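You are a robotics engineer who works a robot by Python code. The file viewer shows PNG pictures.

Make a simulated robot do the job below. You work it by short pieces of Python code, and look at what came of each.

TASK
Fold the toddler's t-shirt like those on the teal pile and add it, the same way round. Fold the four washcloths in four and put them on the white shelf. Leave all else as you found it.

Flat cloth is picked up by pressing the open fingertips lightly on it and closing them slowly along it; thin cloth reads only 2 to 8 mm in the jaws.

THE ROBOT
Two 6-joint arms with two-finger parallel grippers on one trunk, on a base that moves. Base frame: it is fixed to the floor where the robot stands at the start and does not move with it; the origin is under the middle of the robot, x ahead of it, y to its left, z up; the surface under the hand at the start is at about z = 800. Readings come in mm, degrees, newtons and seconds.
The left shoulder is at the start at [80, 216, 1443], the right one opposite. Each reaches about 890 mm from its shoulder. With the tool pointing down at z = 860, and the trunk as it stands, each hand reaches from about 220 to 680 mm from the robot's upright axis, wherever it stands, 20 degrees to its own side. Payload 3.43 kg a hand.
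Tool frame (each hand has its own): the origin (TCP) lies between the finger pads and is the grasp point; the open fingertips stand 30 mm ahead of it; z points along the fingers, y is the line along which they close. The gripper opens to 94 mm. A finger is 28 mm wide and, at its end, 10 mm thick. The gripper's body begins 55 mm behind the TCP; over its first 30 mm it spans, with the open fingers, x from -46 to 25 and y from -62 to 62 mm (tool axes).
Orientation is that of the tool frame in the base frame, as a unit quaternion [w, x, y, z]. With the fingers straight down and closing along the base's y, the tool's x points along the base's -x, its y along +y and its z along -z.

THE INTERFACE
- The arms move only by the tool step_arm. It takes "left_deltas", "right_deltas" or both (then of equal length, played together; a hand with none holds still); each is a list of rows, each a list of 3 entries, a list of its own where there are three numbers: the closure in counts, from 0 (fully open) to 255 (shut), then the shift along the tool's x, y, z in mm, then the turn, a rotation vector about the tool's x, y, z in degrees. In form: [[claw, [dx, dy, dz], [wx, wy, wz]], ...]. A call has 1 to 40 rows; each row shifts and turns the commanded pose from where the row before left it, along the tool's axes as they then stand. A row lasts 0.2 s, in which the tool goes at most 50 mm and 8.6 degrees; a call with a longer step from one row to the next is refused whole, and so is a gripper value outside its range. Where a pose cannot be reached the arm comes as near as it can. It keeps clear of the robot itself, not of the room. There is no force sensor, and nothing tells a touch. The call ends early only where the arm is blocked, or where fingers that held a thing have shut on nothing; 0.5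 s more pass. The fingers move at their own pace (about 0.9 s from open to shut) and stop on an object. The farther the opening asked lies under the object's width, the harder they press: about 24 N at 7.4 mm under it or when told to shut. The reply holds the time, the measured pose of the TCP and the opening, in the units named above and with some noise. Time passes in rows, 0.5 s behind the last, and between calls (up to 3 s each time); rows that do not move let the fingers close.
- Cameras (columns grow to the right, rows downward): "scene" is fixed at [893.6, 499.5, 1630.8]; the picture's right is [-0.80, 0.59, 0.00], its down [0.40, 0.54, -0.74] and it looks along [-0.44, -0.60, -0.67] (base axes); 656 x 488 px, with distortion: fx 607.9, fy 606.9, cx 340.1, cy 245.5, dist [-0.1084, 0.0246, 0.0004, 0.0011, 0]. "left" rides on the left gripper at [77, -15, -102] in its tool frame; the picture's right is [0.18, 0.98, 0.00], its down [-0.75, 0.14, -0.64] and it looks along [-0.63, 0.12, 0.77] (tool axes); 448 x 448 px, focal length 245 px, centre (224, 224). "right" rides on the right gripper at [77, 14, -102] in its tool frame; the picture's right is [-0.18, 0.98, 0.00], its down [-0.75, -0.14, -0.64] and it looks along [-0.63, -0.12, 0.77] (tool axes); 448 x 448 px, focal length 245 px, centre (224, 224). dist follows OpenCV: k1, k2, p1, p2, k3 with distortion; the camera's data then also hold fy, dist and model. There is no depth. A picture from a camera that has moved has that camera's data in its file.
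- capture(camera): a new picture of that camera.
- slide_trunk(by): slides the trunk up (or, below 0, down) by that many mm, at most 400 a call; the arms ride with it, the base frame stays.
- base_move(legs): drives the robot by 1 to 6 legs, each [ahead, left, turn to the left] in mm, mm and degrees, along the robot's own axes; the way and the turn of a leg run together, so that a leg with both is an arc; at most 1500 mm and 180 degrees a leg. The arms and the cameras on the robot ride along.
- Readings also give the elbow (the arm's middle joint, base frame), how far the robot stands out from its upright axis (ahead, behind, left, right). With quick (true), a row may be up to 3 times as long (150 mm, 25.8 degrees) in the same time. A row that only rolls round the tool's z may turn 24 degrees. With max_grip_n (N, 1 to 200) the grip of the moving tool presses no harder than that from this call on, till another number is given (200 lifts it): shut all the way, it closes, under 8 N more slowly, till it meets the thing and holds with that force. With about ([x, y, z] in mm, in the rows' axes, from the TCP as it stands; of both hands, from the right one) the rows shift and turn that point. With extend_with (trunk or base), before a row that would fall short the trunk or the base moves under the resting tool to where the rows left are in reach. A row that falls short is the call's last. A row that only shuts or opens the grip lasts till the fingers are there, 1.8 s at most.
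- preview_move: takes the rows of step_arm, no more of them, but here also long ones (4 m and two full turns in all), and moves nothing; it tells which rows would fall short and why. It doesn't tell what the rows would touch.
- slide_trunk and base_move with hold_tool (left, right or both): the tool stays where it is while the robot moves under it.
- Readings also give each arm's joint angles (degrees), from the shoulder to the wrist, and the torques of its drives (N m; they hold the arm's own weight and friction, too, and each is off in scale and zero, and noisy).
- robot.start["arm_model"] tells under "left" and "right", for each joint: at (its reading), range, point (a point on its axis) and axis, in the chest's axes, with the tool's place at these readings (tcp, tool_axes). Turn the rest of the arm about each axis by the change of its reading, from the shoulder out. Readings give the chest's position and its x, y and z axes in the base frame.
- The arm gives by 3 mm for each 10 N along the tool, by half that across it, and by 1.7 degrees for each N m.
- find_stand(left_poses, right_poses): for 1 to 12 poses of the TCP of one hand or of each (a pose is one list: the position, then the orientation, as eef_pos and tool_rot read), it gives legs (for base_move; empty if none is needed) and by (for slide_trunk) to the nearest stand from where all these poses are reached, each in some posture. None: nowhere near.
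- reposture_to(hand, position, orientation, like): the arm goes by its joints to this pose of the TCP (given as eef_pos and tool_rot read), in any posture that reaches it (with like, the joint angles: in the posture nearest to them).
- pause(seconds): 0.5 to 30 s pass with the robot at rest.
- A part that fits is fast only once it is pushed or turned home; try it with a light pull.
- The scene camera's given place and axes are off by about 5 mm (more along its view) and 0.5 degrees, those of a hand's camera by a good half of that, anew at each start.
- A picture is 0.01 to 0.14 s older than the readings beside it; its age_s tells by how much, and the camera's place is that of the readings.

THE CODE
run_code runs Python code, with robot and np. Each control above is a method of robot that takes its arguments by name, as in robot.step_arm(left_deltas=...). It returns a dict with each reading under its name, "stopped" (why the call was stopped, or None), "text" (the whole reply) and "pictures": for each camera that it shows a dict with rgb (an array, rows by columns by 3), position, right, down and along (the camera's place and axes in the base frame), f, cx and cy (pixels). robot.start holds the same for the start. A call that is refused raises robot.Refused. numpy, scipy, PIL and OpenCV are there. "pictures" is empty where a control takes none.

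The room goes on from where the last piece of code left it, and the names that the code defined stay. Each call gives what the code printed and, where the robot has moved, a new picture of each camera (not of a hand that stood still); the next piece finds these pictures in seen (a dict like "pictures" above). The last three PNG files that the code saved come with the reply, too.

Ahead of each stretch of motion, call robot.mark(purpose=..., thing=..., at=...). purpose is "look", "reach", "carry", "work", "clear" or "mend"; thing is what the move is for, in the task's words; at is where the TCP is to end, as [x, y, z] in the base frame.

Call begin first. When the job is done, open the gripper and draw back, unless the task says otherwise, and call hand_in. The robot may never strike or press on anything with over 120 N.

Request:
begin()

```text
The code runs in /workdir/runs/start0.
clock: 0.0
left_eef_pos: [458.1, -47.6, 1004.9]
left_tool_rot: [0.0, 0.001, 1.0, 0.0]
left_width: 93.9
left_joint angles: [-34.8, 19.5, 0.0, 94.7, 0.0, -114.2, 34.8]
left_joint torques: [-0.34, 17.01, -0.28, 7.39, 0.02, -0.1, -0.05]
left_elbow: [208.0, 127.0, 1114.0]
right_eef_pos: [328.6, -426.9, 927.6]
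right_tool_rot: [0.0, 0.0, 1.0, 0.0]
right_width: 93.9
right_joint angles: [40.4, -4.1, 0.0, 110.4, 0.0, -106.3, -40.4]
right_joint torques: [0.06, 4.93, -0.27, 7.9, 0.0, -0.04, 0.02]
right_elbow: [88.0, -223.0, 1079.0]
trunk travel left (down, up): [-775.0, 65.0]
robot x, y, heading: [-0.7, 1.5, 0.1]
stands out: [510.0, 330.0, 310.0, 490.0]
chest position: [0.2, -0.1, 1443.1]
chest axes: [[1.0, 0.0, -0.0002], [0.0, 1.0, 0.0001], [0.0002, -0.0001, 1.0]]
at 0 s; pictures: scene, right, left
```

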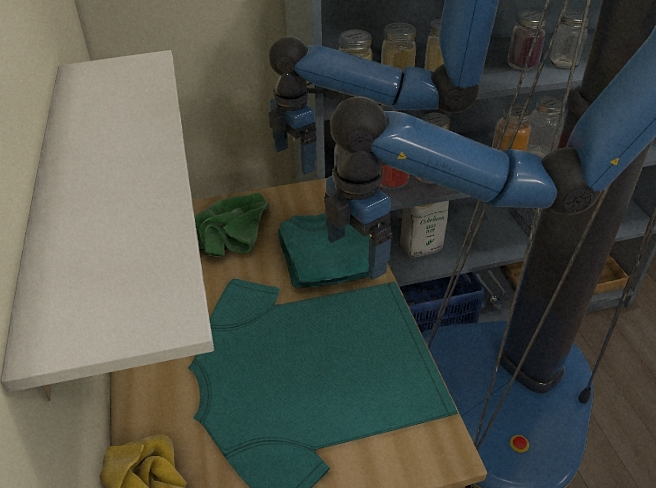

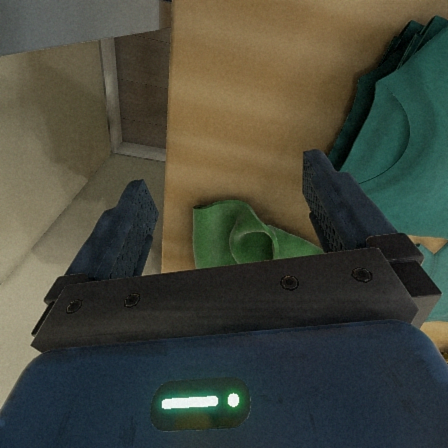

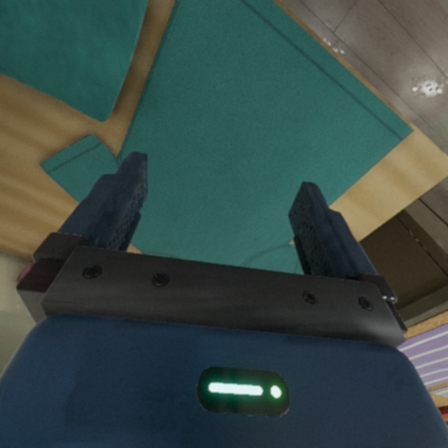

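```python
import numpy as np, cv2, json
from PIL import Image
print(robot.start.keys())
for k,v in robot.start.items():
    if k not in('pictures','text'): print(k, v)
for k,p in robot.start['pictures'].items():
    print(k,{a:b for a,b in p.items() if a!='rgb'})
def up(p,name,s=2,box=None):
    im=Image.fromarray(p['rgb'] if isinstance(p,dict) else p)
    if box: im=im.crop(box)
    im=im.resize((int(im.width*s),int(im.height*s)),Image.LANCZOS)
    im.save(name)
up(robot.start['pictures']['scene'],'s.png',2.4)
print([m for m in dir(robot) if not m.startswith('_')])
```

```text
dict_keys(['stopped', 'text', 'clock', 'left_eef_pos', 'left_tool_rot', 'left_width', 'left_joint angles', 'left_joint torques', 'left_elbow', 'right_eef_pos', 'right_tool_rot', 'right_width', 'right_joint angles', 'right_joint torques', 'right_elbow', 'trunk travel left (down, up)', 'robot x, y, heading', 'stands out', 'chest position', 'chest axes', 'pictures', 'arm_model'])
stopped None
clock 0.0
left_eef_pos [458.1, -47.6, 1004.9]
left_tool_rot [0.0, 0.001, 1.0, 0.0]
left_width 93.9
left_joint angles [-34.8, 19.5, 0.0, 94.7, 0.0, -114.2, 34.8]
left_joint torques [-0.34, 17.01, -0.28, 7.39, 0.02, -0.1, -0.05]
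left_elbow [208.0, 127.0, 1114.0]
right_eef_pos [328.6, -426.9, 927.6]
right_tool_rot [0.0, 0.0, 1.0, 0.0]
right_width 93.9
right_joint angles [40.4, -4.1, 0.0, 110.4, 0.0, -106.3, -40.4]
right_joint torques [0.06, 4.93, -0.27, 7.9, 0.0, -0.04, 0.02]
right_elbow [88.0, -223.0, 1079.0]
trunk travel left (down, up) [-775.0, 65.0]
robot x, y, heading [-0.7, 1.5, 0.1]
stands out [510.0, 330.0, 310.0, 490.0]
chest position [0.2, -0.1, 1443.1]
chest axes [[1.0, 0.0, -0.0002], [0.0, 1.0, 0.0001], [0.0002, -0.0001, 1.0]]
arm_model {'left': {'at': [-34.83, 19.46, 0.0, 94.72, 0.05, -114.17, 34.79], 'range': [[-107.0, 107.0], [-66.0, 124.0], [0.0, 0.0], [2.0, 147.0], [-164.0, 164.0], [-115.0, 115.0], [-172.0, 172.0]], 'point': [[79.7, 215.8, 102.1], [79.7, 215.8, 0.2], [109.5, 195.1, -102.3], [207.6, 126.8, -329.2], [296.1, 65.2, -321.3], [457.8, -47.3, -232.8], [457.8, -47.4, -302.8]], 'axis': [[-0.0002, 0.0001, 1.0], [-0.5712, -0.8208, 0.0], [0.0, 0.0, 0.0], [-0.5712, -0.8208, 0.0], [-0.7487, 0.521, -0.4098], [-0.5715, -0.8206, 0.0007], [0.0002, 0.0008, 1.0]], 'slides': [False, False, False, False, False, False, False], 'tcp': [457.8, -47.5, -437.8], 'tool_axes': [[-1.0, 0.0011, 0.0002], [0.0011, 1.0, -0.0008], [-0.0002, -0.0008, -1.0]]}, 'right': {'at': [40.37, -4.11, 0.0, 110.43, 0.0, -106.34, -40.37], 'range': [[-107.0, 107.0], [-66.0, 124.0], [0.0, 0.0], [2.0, 147.0], [-164.0, 164.0], [-115.0, 115.0], [-172.0, 172.0]], 'point': [[79.7, -215.5, 102.1], [79.7, -215.5, 0.2], [73.8, -210.5, -108.2], [88.1, -222.6, -363.9], [170.4, -292.5, -370.9], [328.2, -426.7, -310.1], [328.2, -426.7, -380.1]], 'axis': [[0.0002, -0.0001, -1.0], [-0.6477, -0.7619, 0.0], [0.0, 0.0, 0.0], [-0.6477, -0.7619, 0.0], [0.7311, -0.6216, 0.2812], [-0.6477, -0.7619, 0.0], [0.0, 0.0001, -1.0]], 'slides':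 [False, False, False, False, False, False, False], 'tcp': [328.2, -426.7, -515.1], 'tool_axes': [[-1.0, -0.0001, 0.0], [-0.0001, 1.0, 0.0001], [0.0, 0.0001, -1.0]]}}
scene {'position': array([ 893.6,  499.5, 1630.8]), 'right': array([-0.8044,  0.594 ,  0.    ]), 'down': array([ 0.3963,  0.5366, -0.745 ]), 'along': array([-0.4425, -0.5993, -0.6671]), 'f': 607.9, 'cx': 340.1, 'cy': 245.5, 'fy': 606.9, 'dist': array([-0.1084,  0.0246,  0.0004,  0.0011,  0.    ]), 'model': 'radial', 'age_s': 0.118}
right {'position': array([ 251.5, -412.6, 1029.9]), 'right': array([1.850e-01, 9.827e-01, 2.000e-04]), 'down': array([ 0.7532, -0.1419,  0.6424]), 'along': array([ 0.6312, -0.1186, -0.7665]), 'f': 245.2, 'cx': 224.0, 'cy': 224.0, 'age_s': 0.117}
left {'position': array([ 380.9,  -62. , 1106.2]), 'right': array([-1.820e-01,  9.833e-01, -7.000e-04]), 'down': array([0.7537, 0.14  , 0.6422]), 'along': array([ 0.6315,  0.1163, -0.7665]), 'f': 245.2, 'cx': 224.0, 'cy': 224.0, 'age_s': 0.127}
['Refused', 'start']
at 0 s; pictures: s.png
```

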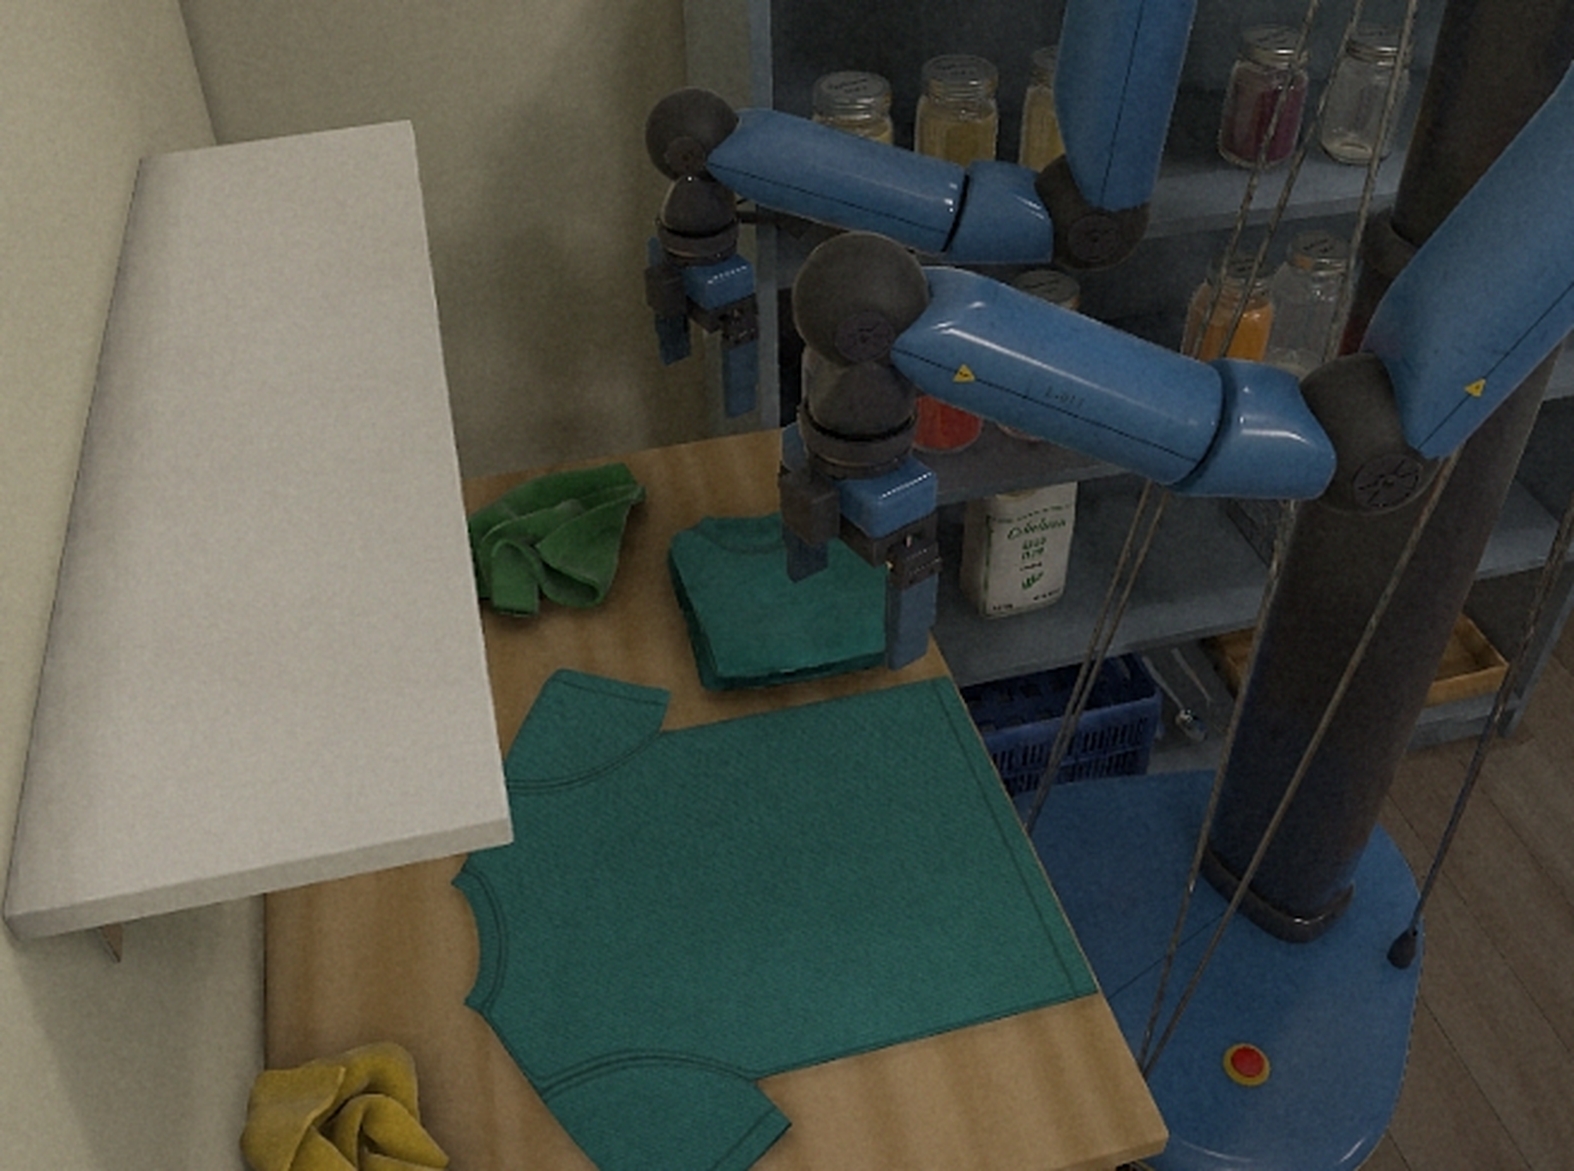

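```python
from scipy.spatial.transform import Rotation as Rot
def proj(p,P):
    P=np.asarray(P,float); d=P-p['position']
    x=d@p['right']; y=d@p['down']; z=d@p['along']
    zz=np.where(z>1e-6,z,np.nan)
    x=x/zz; y=y/zz
    if 'dist' in p:
        k1,k2,p1,p2,k3=p['dist']; r2=x*x+y*y
        rad=1+k1*r2+k2*r2*r2+k3*r2**3
        rad=np.where(r2<1.3,rad,np.nan)
        x,y=x*rad+2*p1*x*y+p2*(r2+2*x*x), y*rad+p1*(r2+2*y*y)+2*p2*x*y
    return np.stack([p['f']*x+p['cx'],p.get('fy',p['f'])*y+p['cy']],-1)
def ray(p,u,v):
    if 'dist' in p:
        K=np.array([[p['f'],0,p['cx']],[0,p['fy'],p['cy']],[0,0,1]])
        x,y=cv2.undistortPoints(np.array([[[u,v]]],float),K,np.array(p['dist']))[0,0]
    else: x,y=(u-p['cx'])/p['f'],(v-p['cy'])/p['f']
    d=x*p['right']+y*p['down']+p['along']; return d/np.linalg.norm(d)
def hit(p,u,v,z=800):
    d=ray(p,u,v); t=(z-p['position'][2])/d[2]; return p['position']+t*d
def tri(obs):
    A=np.zeros((3,3));b=np.zeros(3)
    for p,u,v in obs:
        d=ray(p,u,v);M=np.eye(3)-np.outer(d,d);A+=M;b+=M@p['position']
    X=np.linalg.solve(A,b)
    return X,[np.round(proj(p,X)-[u,v],1) for p,u,v in obs]
def ortho(p,xr=(100,950),yr=(-700,600),z=800,s=1.0,grid=50,gain=1.4,name=None):
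    # image: up=+x, left=+y
    xs=np.arange(xr[1],xr[0],-1/s); ys=np.arange(yr[1],yr[0],-1/s)
    Y,X=np.meshgrid(ys,xs)
    uv=proj(p,np.stack([X,Y,np.full_like(X,z)],-1)); uv=np.nan_to_num(uv,nan=-10).astype(np.float32)
    im=cv2.remap(np.ascontiguousarray(p['rgb']),uv[...,0],uv[...,1],cv2.INTER_CUBIC)
    im=np.clip(im.astype(float)*gain,0,255).astype(np.uint8)
    if grid:
        ov=im.copy()
        for x in range(int(np.ceil(xr[0]/grid)*grid),int(xr[1])+1,grid):
            r=int(round((xr[1]-x)*s)); cv2.line(ov,(0,r),(im.shape[1],r),(255,255,255),1)
        for y in range(int(np.ceil(yr[0]/grid)*grid),int(yr[1])+1,grid):
            c=int(round((yr[1]-y)*s)); cv2.line(ov,(c,0),(c,im.shape[0]),(255,255,255),1)
        im=cv2.addWeighted(ov,0.25,im,0.75,0)
        for x in range(int(np.ceil(xr[0]/grid)*grid),int(xr[1])+1,grid):
            r=int(round((xr[1]-x)*s)); cv2.putText(im,str(x),(2,r-2),0,0.4,(255,255,0),1)
        for y in range(int(np.ceil(yr[0]/grid)*grid),int(yr[1])+1,grid):
            c=int(round((yr[1]-y)*s)); cv2.putText(im,str(y),(c+2,12),0,0.4,(255,255,0),1)
    if name: Image.fromarray(im).save(name)
    return im
P0=robot.start['pictures']
ortho(P0['scene'],name='o1.png');ortho(P0['left'],name='o2.png');ortho(P0['right'],name='o3.png');
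```

```text
at 0 s; pictures: o1.png, o2.png, o3.png
```

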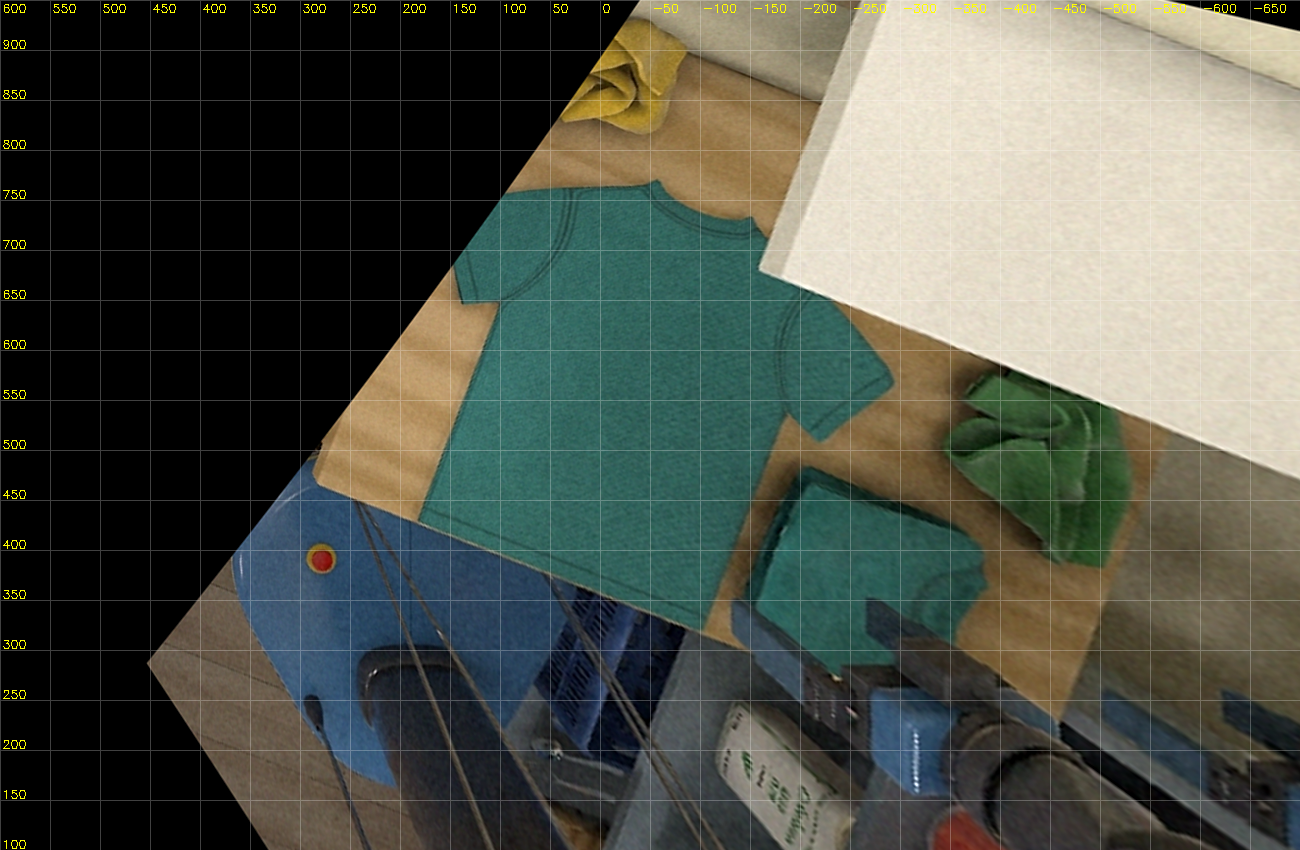

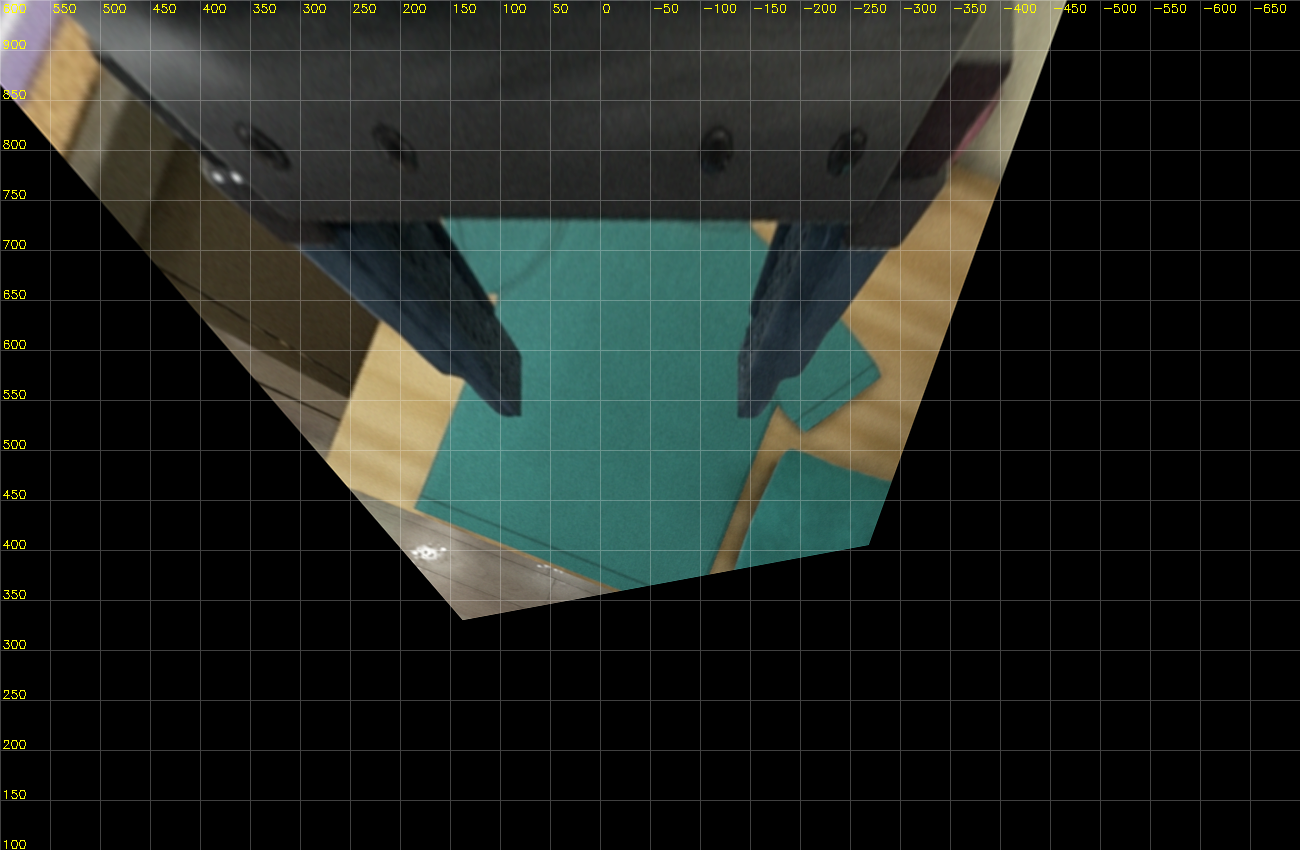

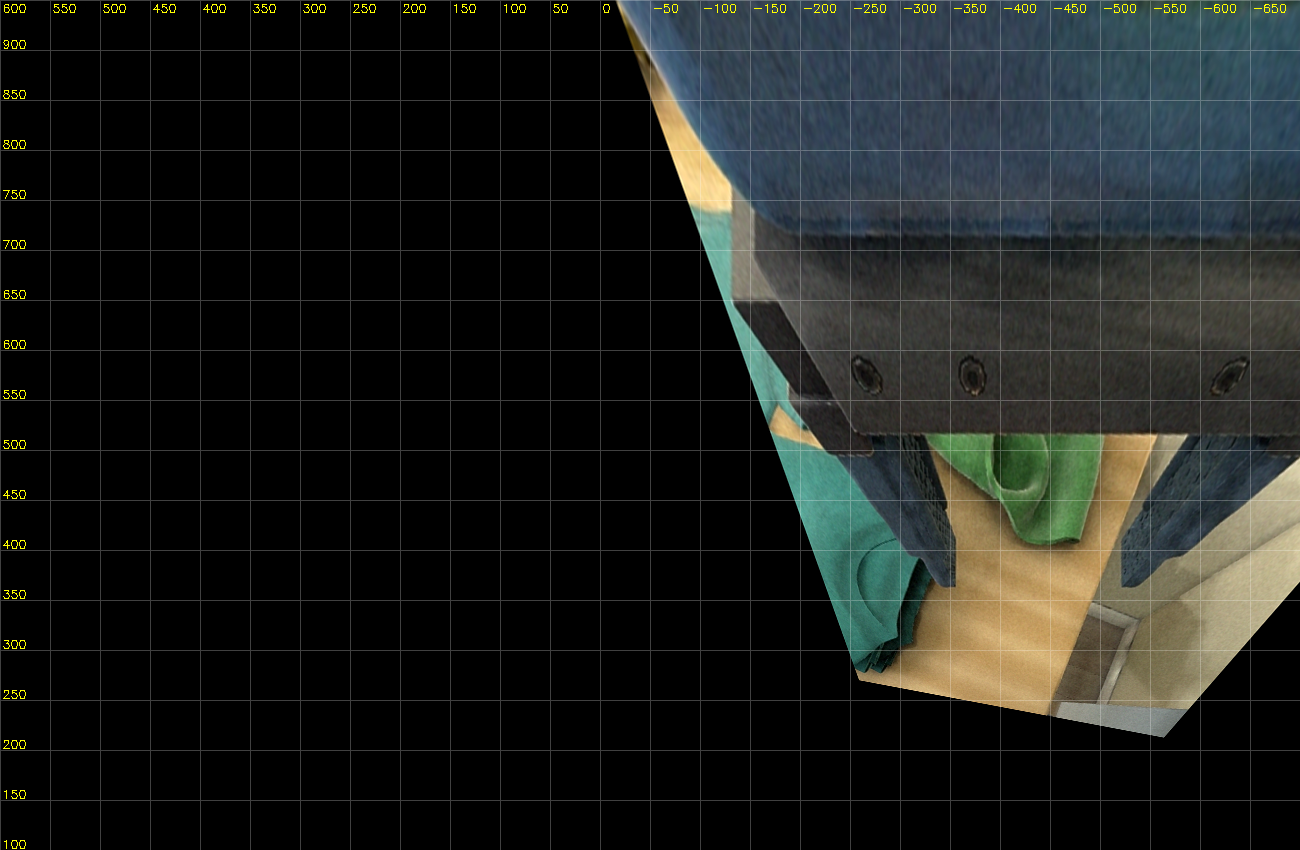

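```python
def upg(p,name,s=2,box=None,gain=1.5):
    a=p['rgb'] if isinstance(p,dict) else p
    a=(255*np.clip(a/255.*gain,0,1)).astype(np.uint8)
    up(a,name,s,box)
upg(P0['scene'],'a.png',8,(255,190,415,310),2.2)
upg(P0['right'],'b.png',3,None,1.3)
upg(P0['left'],'c.png',3,None,1.4)
```

```text
at 0 s; pictures: a.png, b.png, c.png
```

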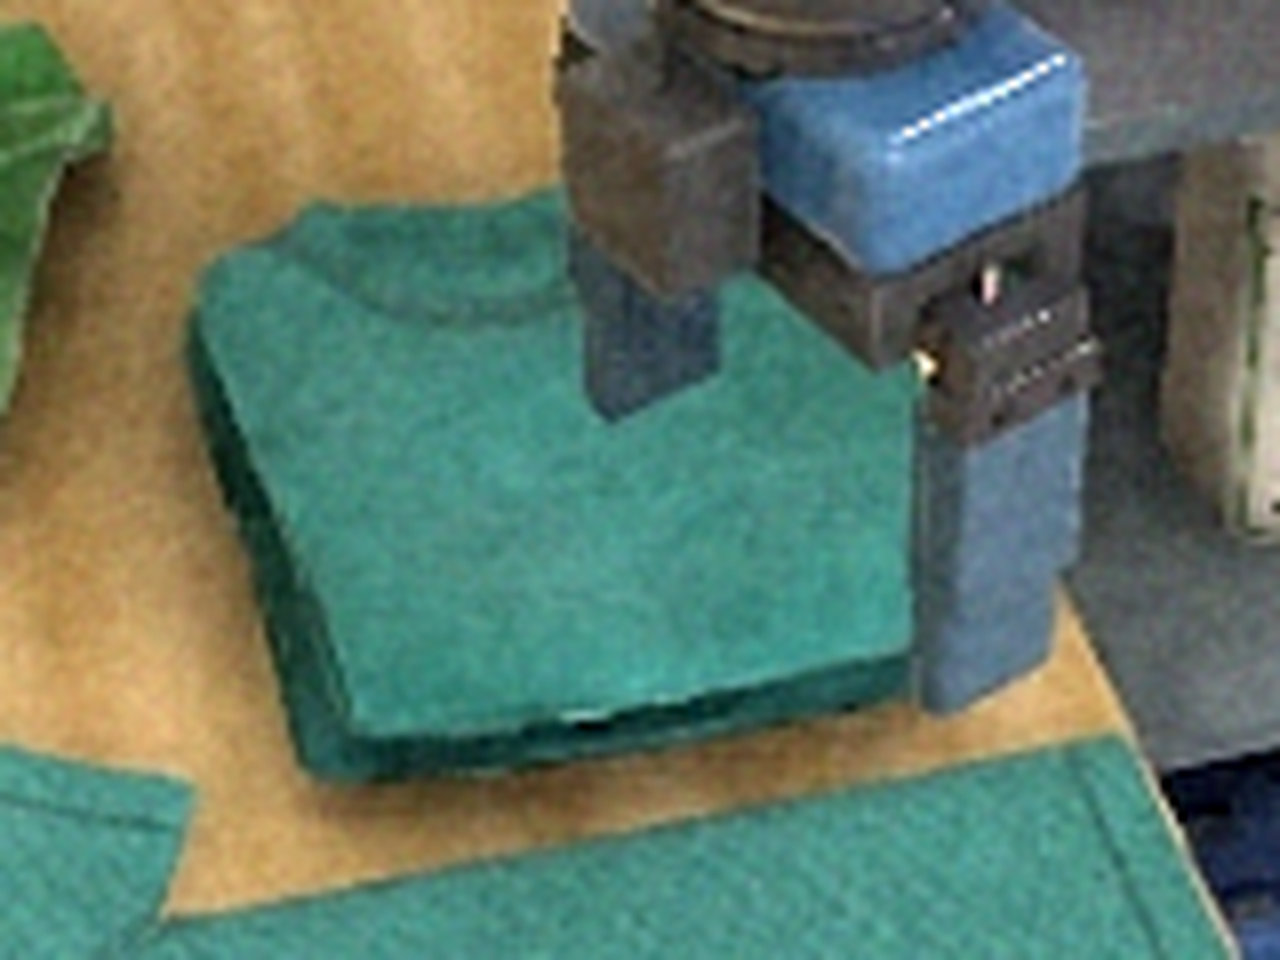

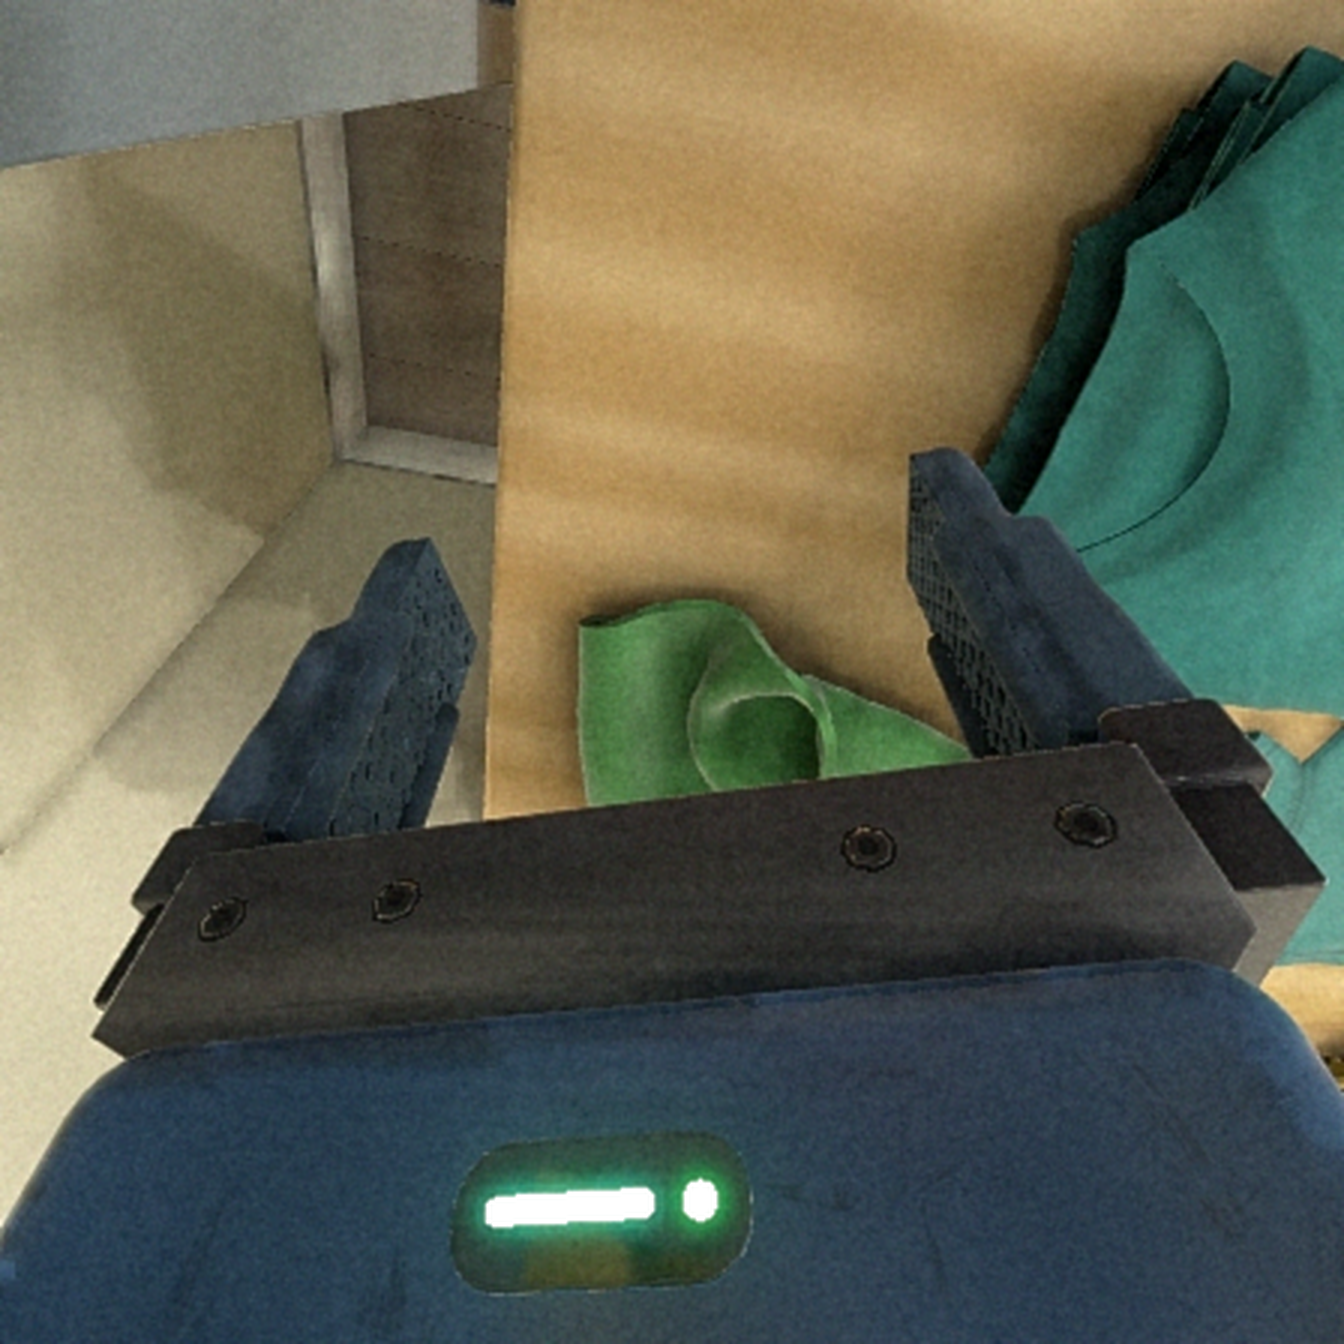

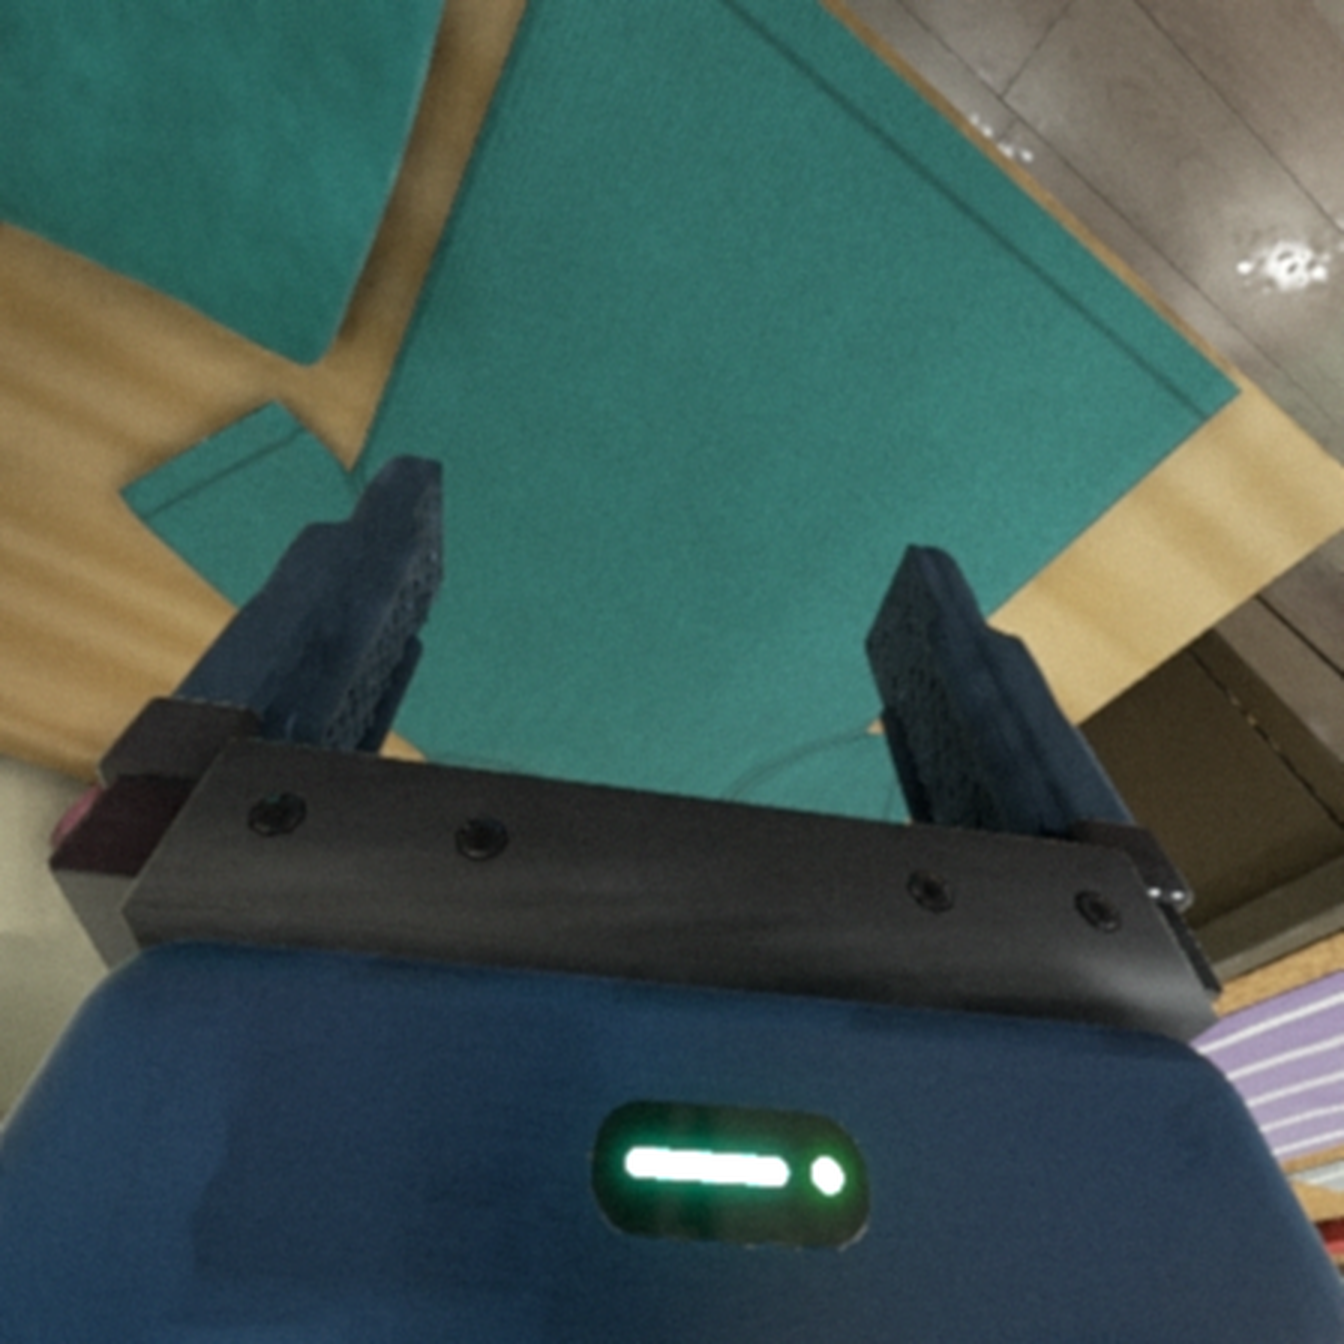

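```python
S,L,R=P0['scene'],P0['left'],P0['right']
for nm,o in dict(hemL=[(S,1099/2.4,994/2.4),(L,1241/3,391/3)],slv1=[(S,561/2.4,670/2.4),(L,120/3,492/3)],slv2=[(S,670/2.4,690/2.4),(L,277/3,401/3)],pit=[(S,661/2.4,732/2.4),(L,353/3,470/3)],
  pilec=[(S,255+355/8,190+730/8),(L,315/3,365/3)],
  neck=[(S,255+310/8,190+205/8),(R,1030/3,505/3)],
  green=[(S,628/2.4,464/2.4),(R,581/3,622/3)]).items():
    print(nm,*[np.round(x,1) for x in tri(o)])
for z in (800,810):
  print(z,[np.round(hit(S,u/2.4,v/2.4,z)) for u,v in [(1166,1137),(945,678),(1099,994),(780,428),(465,477),(266,895),(266,1060)]])
for z in (1050,1100,1150,1200):
  print(z,[np.round(hit(S,u/2.4,v/2.4,z)) for u,v in [(411,121),(508,820),(6,917),(140,160)]])
```

```text
hemL [437.8 185.3 806. ] [[-2.7  0.6]
 [ 4.1 -2.2]]
slv1 [ 570.4 -276.8  809.6] [[ 1.   1.5]
 [-2.9  0.8]]
slv2 [ 514.1 -200.5  815.7] [[ 1.6  1.5]
 [-3.5  1.3]]
pit [ 540.8 -174.   809.7] [[ 1.   0.9]
 [-1.8  0.8]]
pilec [ 486.9 -172.8  839.9] [[ 1.2  1. ]
 [-2.6  1.1]]
neck [ 380.  -336.3  835.6] [[ 6.2  1.1]
 [-9.7 12.5]]
green [ 393.8 -471.1  821.8] [[-0.3 -0.2]
 [ 0.5 -0.7]]
800 [array([469., 283., 800.]), array([ 323., -100.,  800.]), array([430., 185., 800.]), array([ 231., -458.,  800.]), array([ 514., -571.,  800.]), array([ 846., -217.,  800.]), array([895., -92., 800.])]
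810 [array([474., 286., 810.]), array([330., -93., 810.]), array([436., 189., 810.]), array([ 239., -446.,  810.]), array([ 519., -558.,  810.]), array([ 846., -209.,  810.]), array([895., -85., 810.])]
1050 [array([ 420., -798., 1050.]), array([ 740.,   27., 1050.]), array([ 974.,  -65., 1050.]), array([ 660., -885., 1050.])]
1100 [array([ 461., -686., 1100.]), array([ 753.,   67., 1100.]), array([ 967.,  -16., 1100.]), array([ 680., -766., 1100.])]
1150 [array([ 502., -575., 1150.]), array([ 766.,  108., 1150.]), array([ 960.,   33., 1150.]), array([ 700., -646., 1150.])]
1200 [array([ 543., -463., 1200.]), array([ 780.,  149., 1200.]), array([ 953.,   81., 1200.]), array([ 720., -527., 1200.])]
at 0 s; pictures: none, as the robot has not moved
```

```python
TH=np.radians(-21.4)
def setframe(th):
    global TH,EA,EB,RT
    TH=th; EA=np.array([np.cos(TH),np.sin(TH),0]); EB=np.array([-np.sin(TH),np.cos(TH),0]); RT=np.stack([EA,EB,[0,0,1]],1)
setframe(TH)
def W(p): return np.asarray(p,float)@RT.T   # table -> base
def T(p): return np.asarray(p,float)@RT     # base -> table
def hitT(p,u,v,z=808): return T(hit(p,u,v,z))
def orthoT(p,ar=(300,900),br=(-360,460),z=808,s=1.6,grid=50,gain=1.5,name=None,alpha=0.22):
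    xs=ar[1]-(np.arange(int((ar[1]-ar[0])*s)))/s; ys=br[1]-(np.arange(int((br[1]-br[0])*s)))/s
    Y,X=np.meshgrid(ys,xs)
    uv=proj(p,W(np.stack([X,Y,np.full_like(X,z)],-1)))-0.5; uv=np.nan_to_num(uv,nan=-10).astype(np.float32)
    im=cv2.remap(np.ascontiguousarray(p['rgb']),uv[...,0],uv[...,1],cv2.INTER_CUBIC)
    im=np.clip(im.astype(float)*gain,0,255).astype(np.uint8)
    if grid:
        ov=im.copy()
        gx=range(int(np.ceil(ar[0]/grid)*grid),int(ar[1])+1,grid); gy=range(int(np.ceil(br[0]/grid)*grid),int(br[1])+1,grid)
        for x in gx:
            r=int(round((ar[1]-x)*s)); cv2.line(ov,(0,r),(im.shape[1],r),(255,255,255),1)
        for y in gy:
            c=int(round((br[1]-y)*s)); cv2.line(ov,(c,0),(c,im.shape[0]),(255,255,255),1)
        im=cv2.addWeighted(ov,alpha,im,1-alpha,0)
        for x in gx:
            r=int(round((ar[1]-x)*s)); cv2.putText(im,str(x),(2,r-2),0,0.42,(255,255,0),1)
        for y in gy:
            c=int(round((br[1]-y)*s)); cv2.putText(im,str(y),(c+2,12),0,0.42,(255,255,0),1)
    if name: Image.fromarray(im).save(name)
    return im
# average several scene pictures for less grain
def cap(cam,n=1):
    ps=[robot.capture(camera=cam)['pictures'][cam] for i in range(n)]
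    p=dict(ps[-1]); p['rgb']=np.mean([q['rgb'] for q in ps],0).round().astype(np.uint8); return p
S=cap('scene',4)
orthoT(S,name='o1.png',gain=1.8)
orthoT(L,ar=(200,1400),br=(-200,1400),z=0,s=0.7,grid=100,name='o2.png')
im=np.clip(S['rgb']*2.0,0,255).astype(np.uint8); im=cv2.resize(im,None,fx=2,fy=2,interpolation=cv2.INTER_CUBIC)
for z,c in ((0,(255,0,0)),(200,(0,255,0)),(300,(255,255,0))):
    t=np.linspace(0,2*np.pi,100); uv=proj(S,np.stack([310*np.cos(t),310*np.sin(t),z+0*t],1))*2
    cv2.polylines(im,[uv.astype(np.int32)],True,c,1)
uv=proj(S,np.array([[0,0,z] for z in range(0,1500,100)]))*2
for q in uv: cv2.circle(im,tuple(int(x) for x in q),3,(255,0,255),-1)
Image.fromarray(im).save('o3.png')
```

```text
at 0 s; pictures: o1.png, o2.png, o3.png
```

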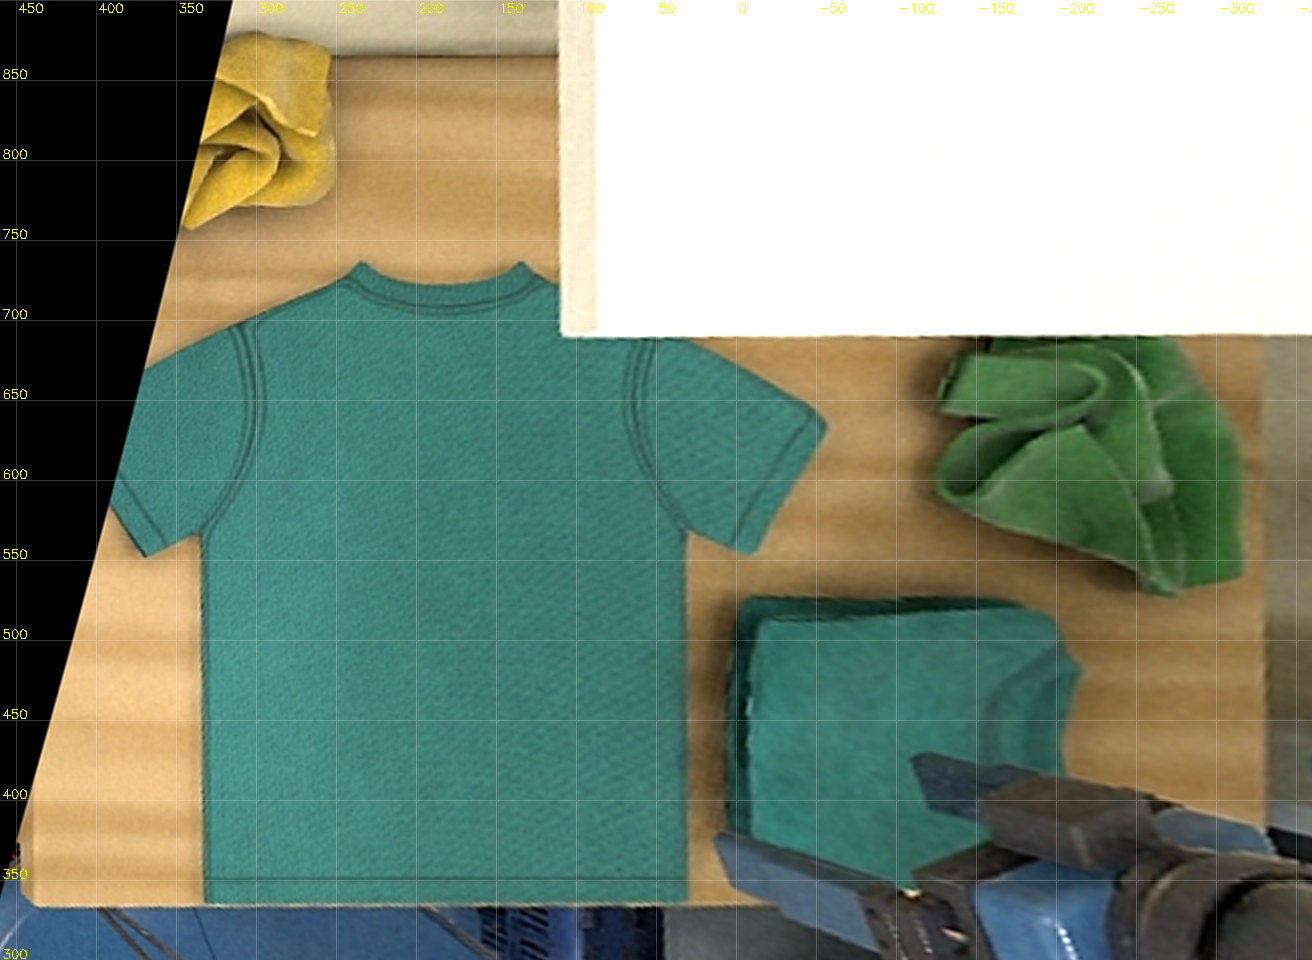

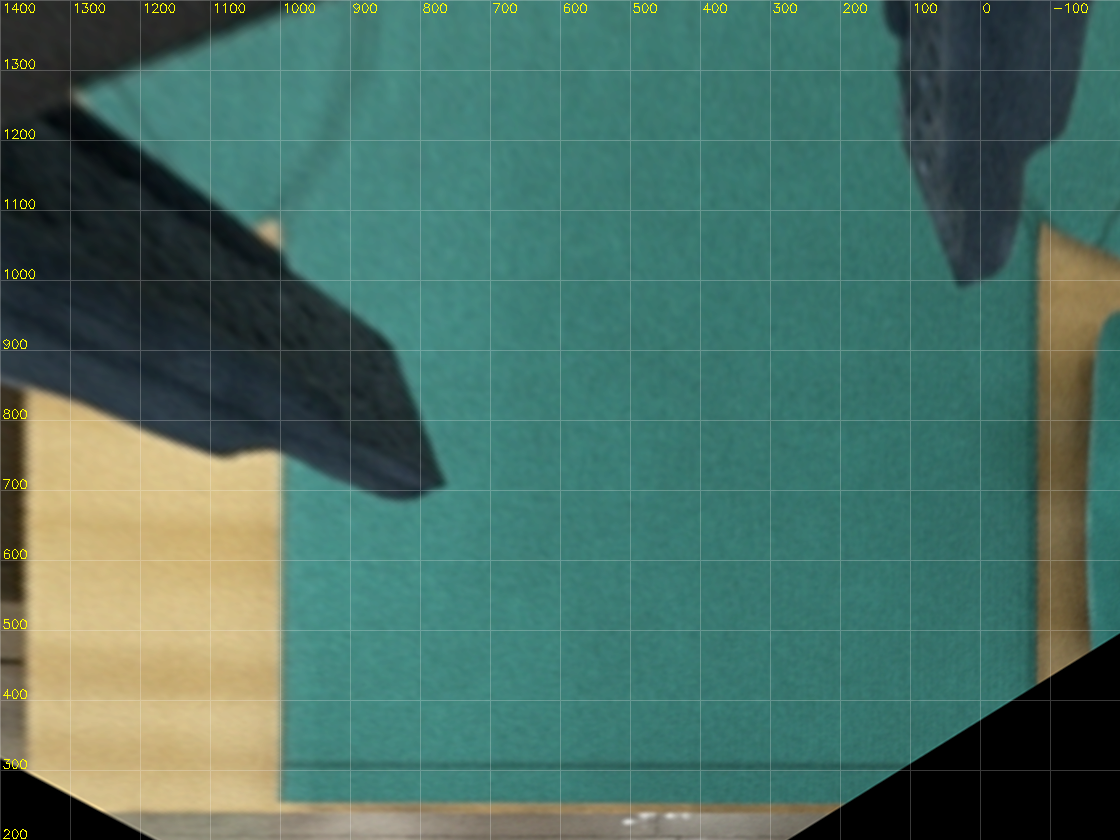

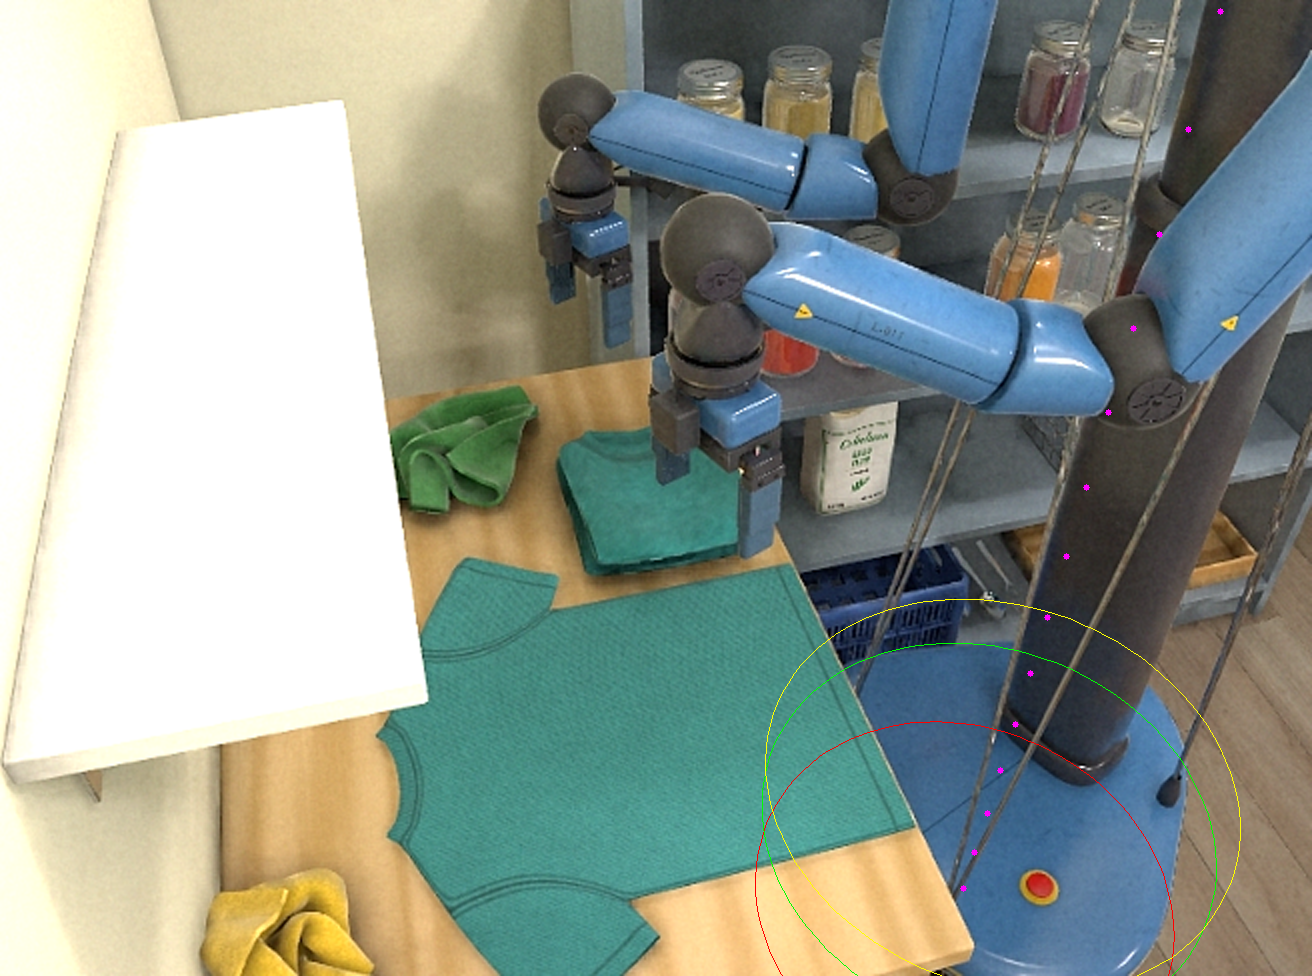

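```python
def hitA(p,u,v,a):
    d=T(ray(p,u,v));o=T(p['position']);return o+d*(a-o[0])/d[0]
print('shelf back corners',hitA(S,6/2,762/2,866).round(),hitA(S,117/2,132/2,866).round(),'bracket tip',hitA(S,98/2,800/2,866).round())
zs=hitA(S,6/2,762/2,866)[2]
print('front',hitT(S,424/2,684/2,zs).round(),hitT(S,343/2,101/2,zs).round(),'lower',hitA(S,427/2,702/2,hitT(S,424/2,684/2,zs)[0]).round())
print('floor seen',[hitT(S,u,v,0).round() for u,v in[(656,488),(656,310),(600,488),(630,310)]])
print('brown',[hitT(L,u/3,v/3,0).round() for u,v in[(1215,632),(1344,790),(1344,0),(1344,450)]])
print('right floor',[hitT(R,u/3,v/3,0).round() for u,v in[(368,428),(497,445),(343,115),(510,85)]])
AM=robot.start['arm_model']
def fk(side,q):
    m=AM[side]; Rm=np.eye(3); t=np.zeros(3); pts=[]
    for i in range(7):
        p=np.array(m['point'][i]); pts.append(Rm@p+t)
        ax=np.array(m['axis'][i])
        if np.linalg.norm(ax)<0.5: continue
        Ri=Rot.from_rotvec(ax/np.linalg.norm(ax)*np.radians(q[i]-m['at'][i])).as_matrix()
        t=Rm@(p-Ri@p)+t; Rm=Rm@Ri
    return Rm@np.array(m['tcp'])+t, Rm@np.array(m['tool_axes']).T, pts
for s in('left','right'):
    p,Rm,pts=fk(s,[0]*7); print(s,p.round(1),Rm.round(2).tolist(),np.round(pts,1).tolist())
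```

```text
shelf back corners [ 866.  407. 1182.] [ 866. -247. 1193.] bracket tip [ 866.  347. 1066.]
front [ 672.  408. 1182.] [ 675. -275. 1182.] lower [ 672.  417. 1179.]
floor seen [array([-426.,  275.,    0.]), array([-855., -320.,    0.]), array([-268.,  226.,    0.]), array([-759., -348.,    0.])]
brown [array([ 543., 1383.,    0.]), array([ 656., 2046.,    0.]), array([-57., 689.,   0.]), array([ 224., 1223.,    0.])]
right floor [array([ 866., -643.,    0.]), array([ 857., -461.,    0.]), array([ 503., -644.,    0.]), array([ 442., -462.,    0.])]
left [  80.   215.6 -884.8] [[-1.0, 0.0, 0.0], [0.0, 1.0, -0.0], [-0.0, -0.0, -1.0]] [[79.7, 215.8, 102.1], [79.7, 215.8, 0.2], [79.8, 215.8, -108.5], [116.9, 215.7, -362.3], [79.9, 215.7, -463.9], [80.0, 215.7, -679.8], [80.0, 215.7, -749.8]]
right [  79.9 -215.6 -884.7] [[-1.0, -0.0, 0.0], [-0.0, 1.0, -0.0], [-0.0, -0.0, -1.0]] [[79.7, -215.5, 102.1], [79.7, -215.5, 0.2], [79.8, -215.5, -108.5], [116.8, -215.5, -362.2], [79.7, -215.5, -463.8], [79.8, -215.6, -679.7], [79.9, -215.6, -749.7]]
at 0 s; pictures: none, as the robot has not moved
```

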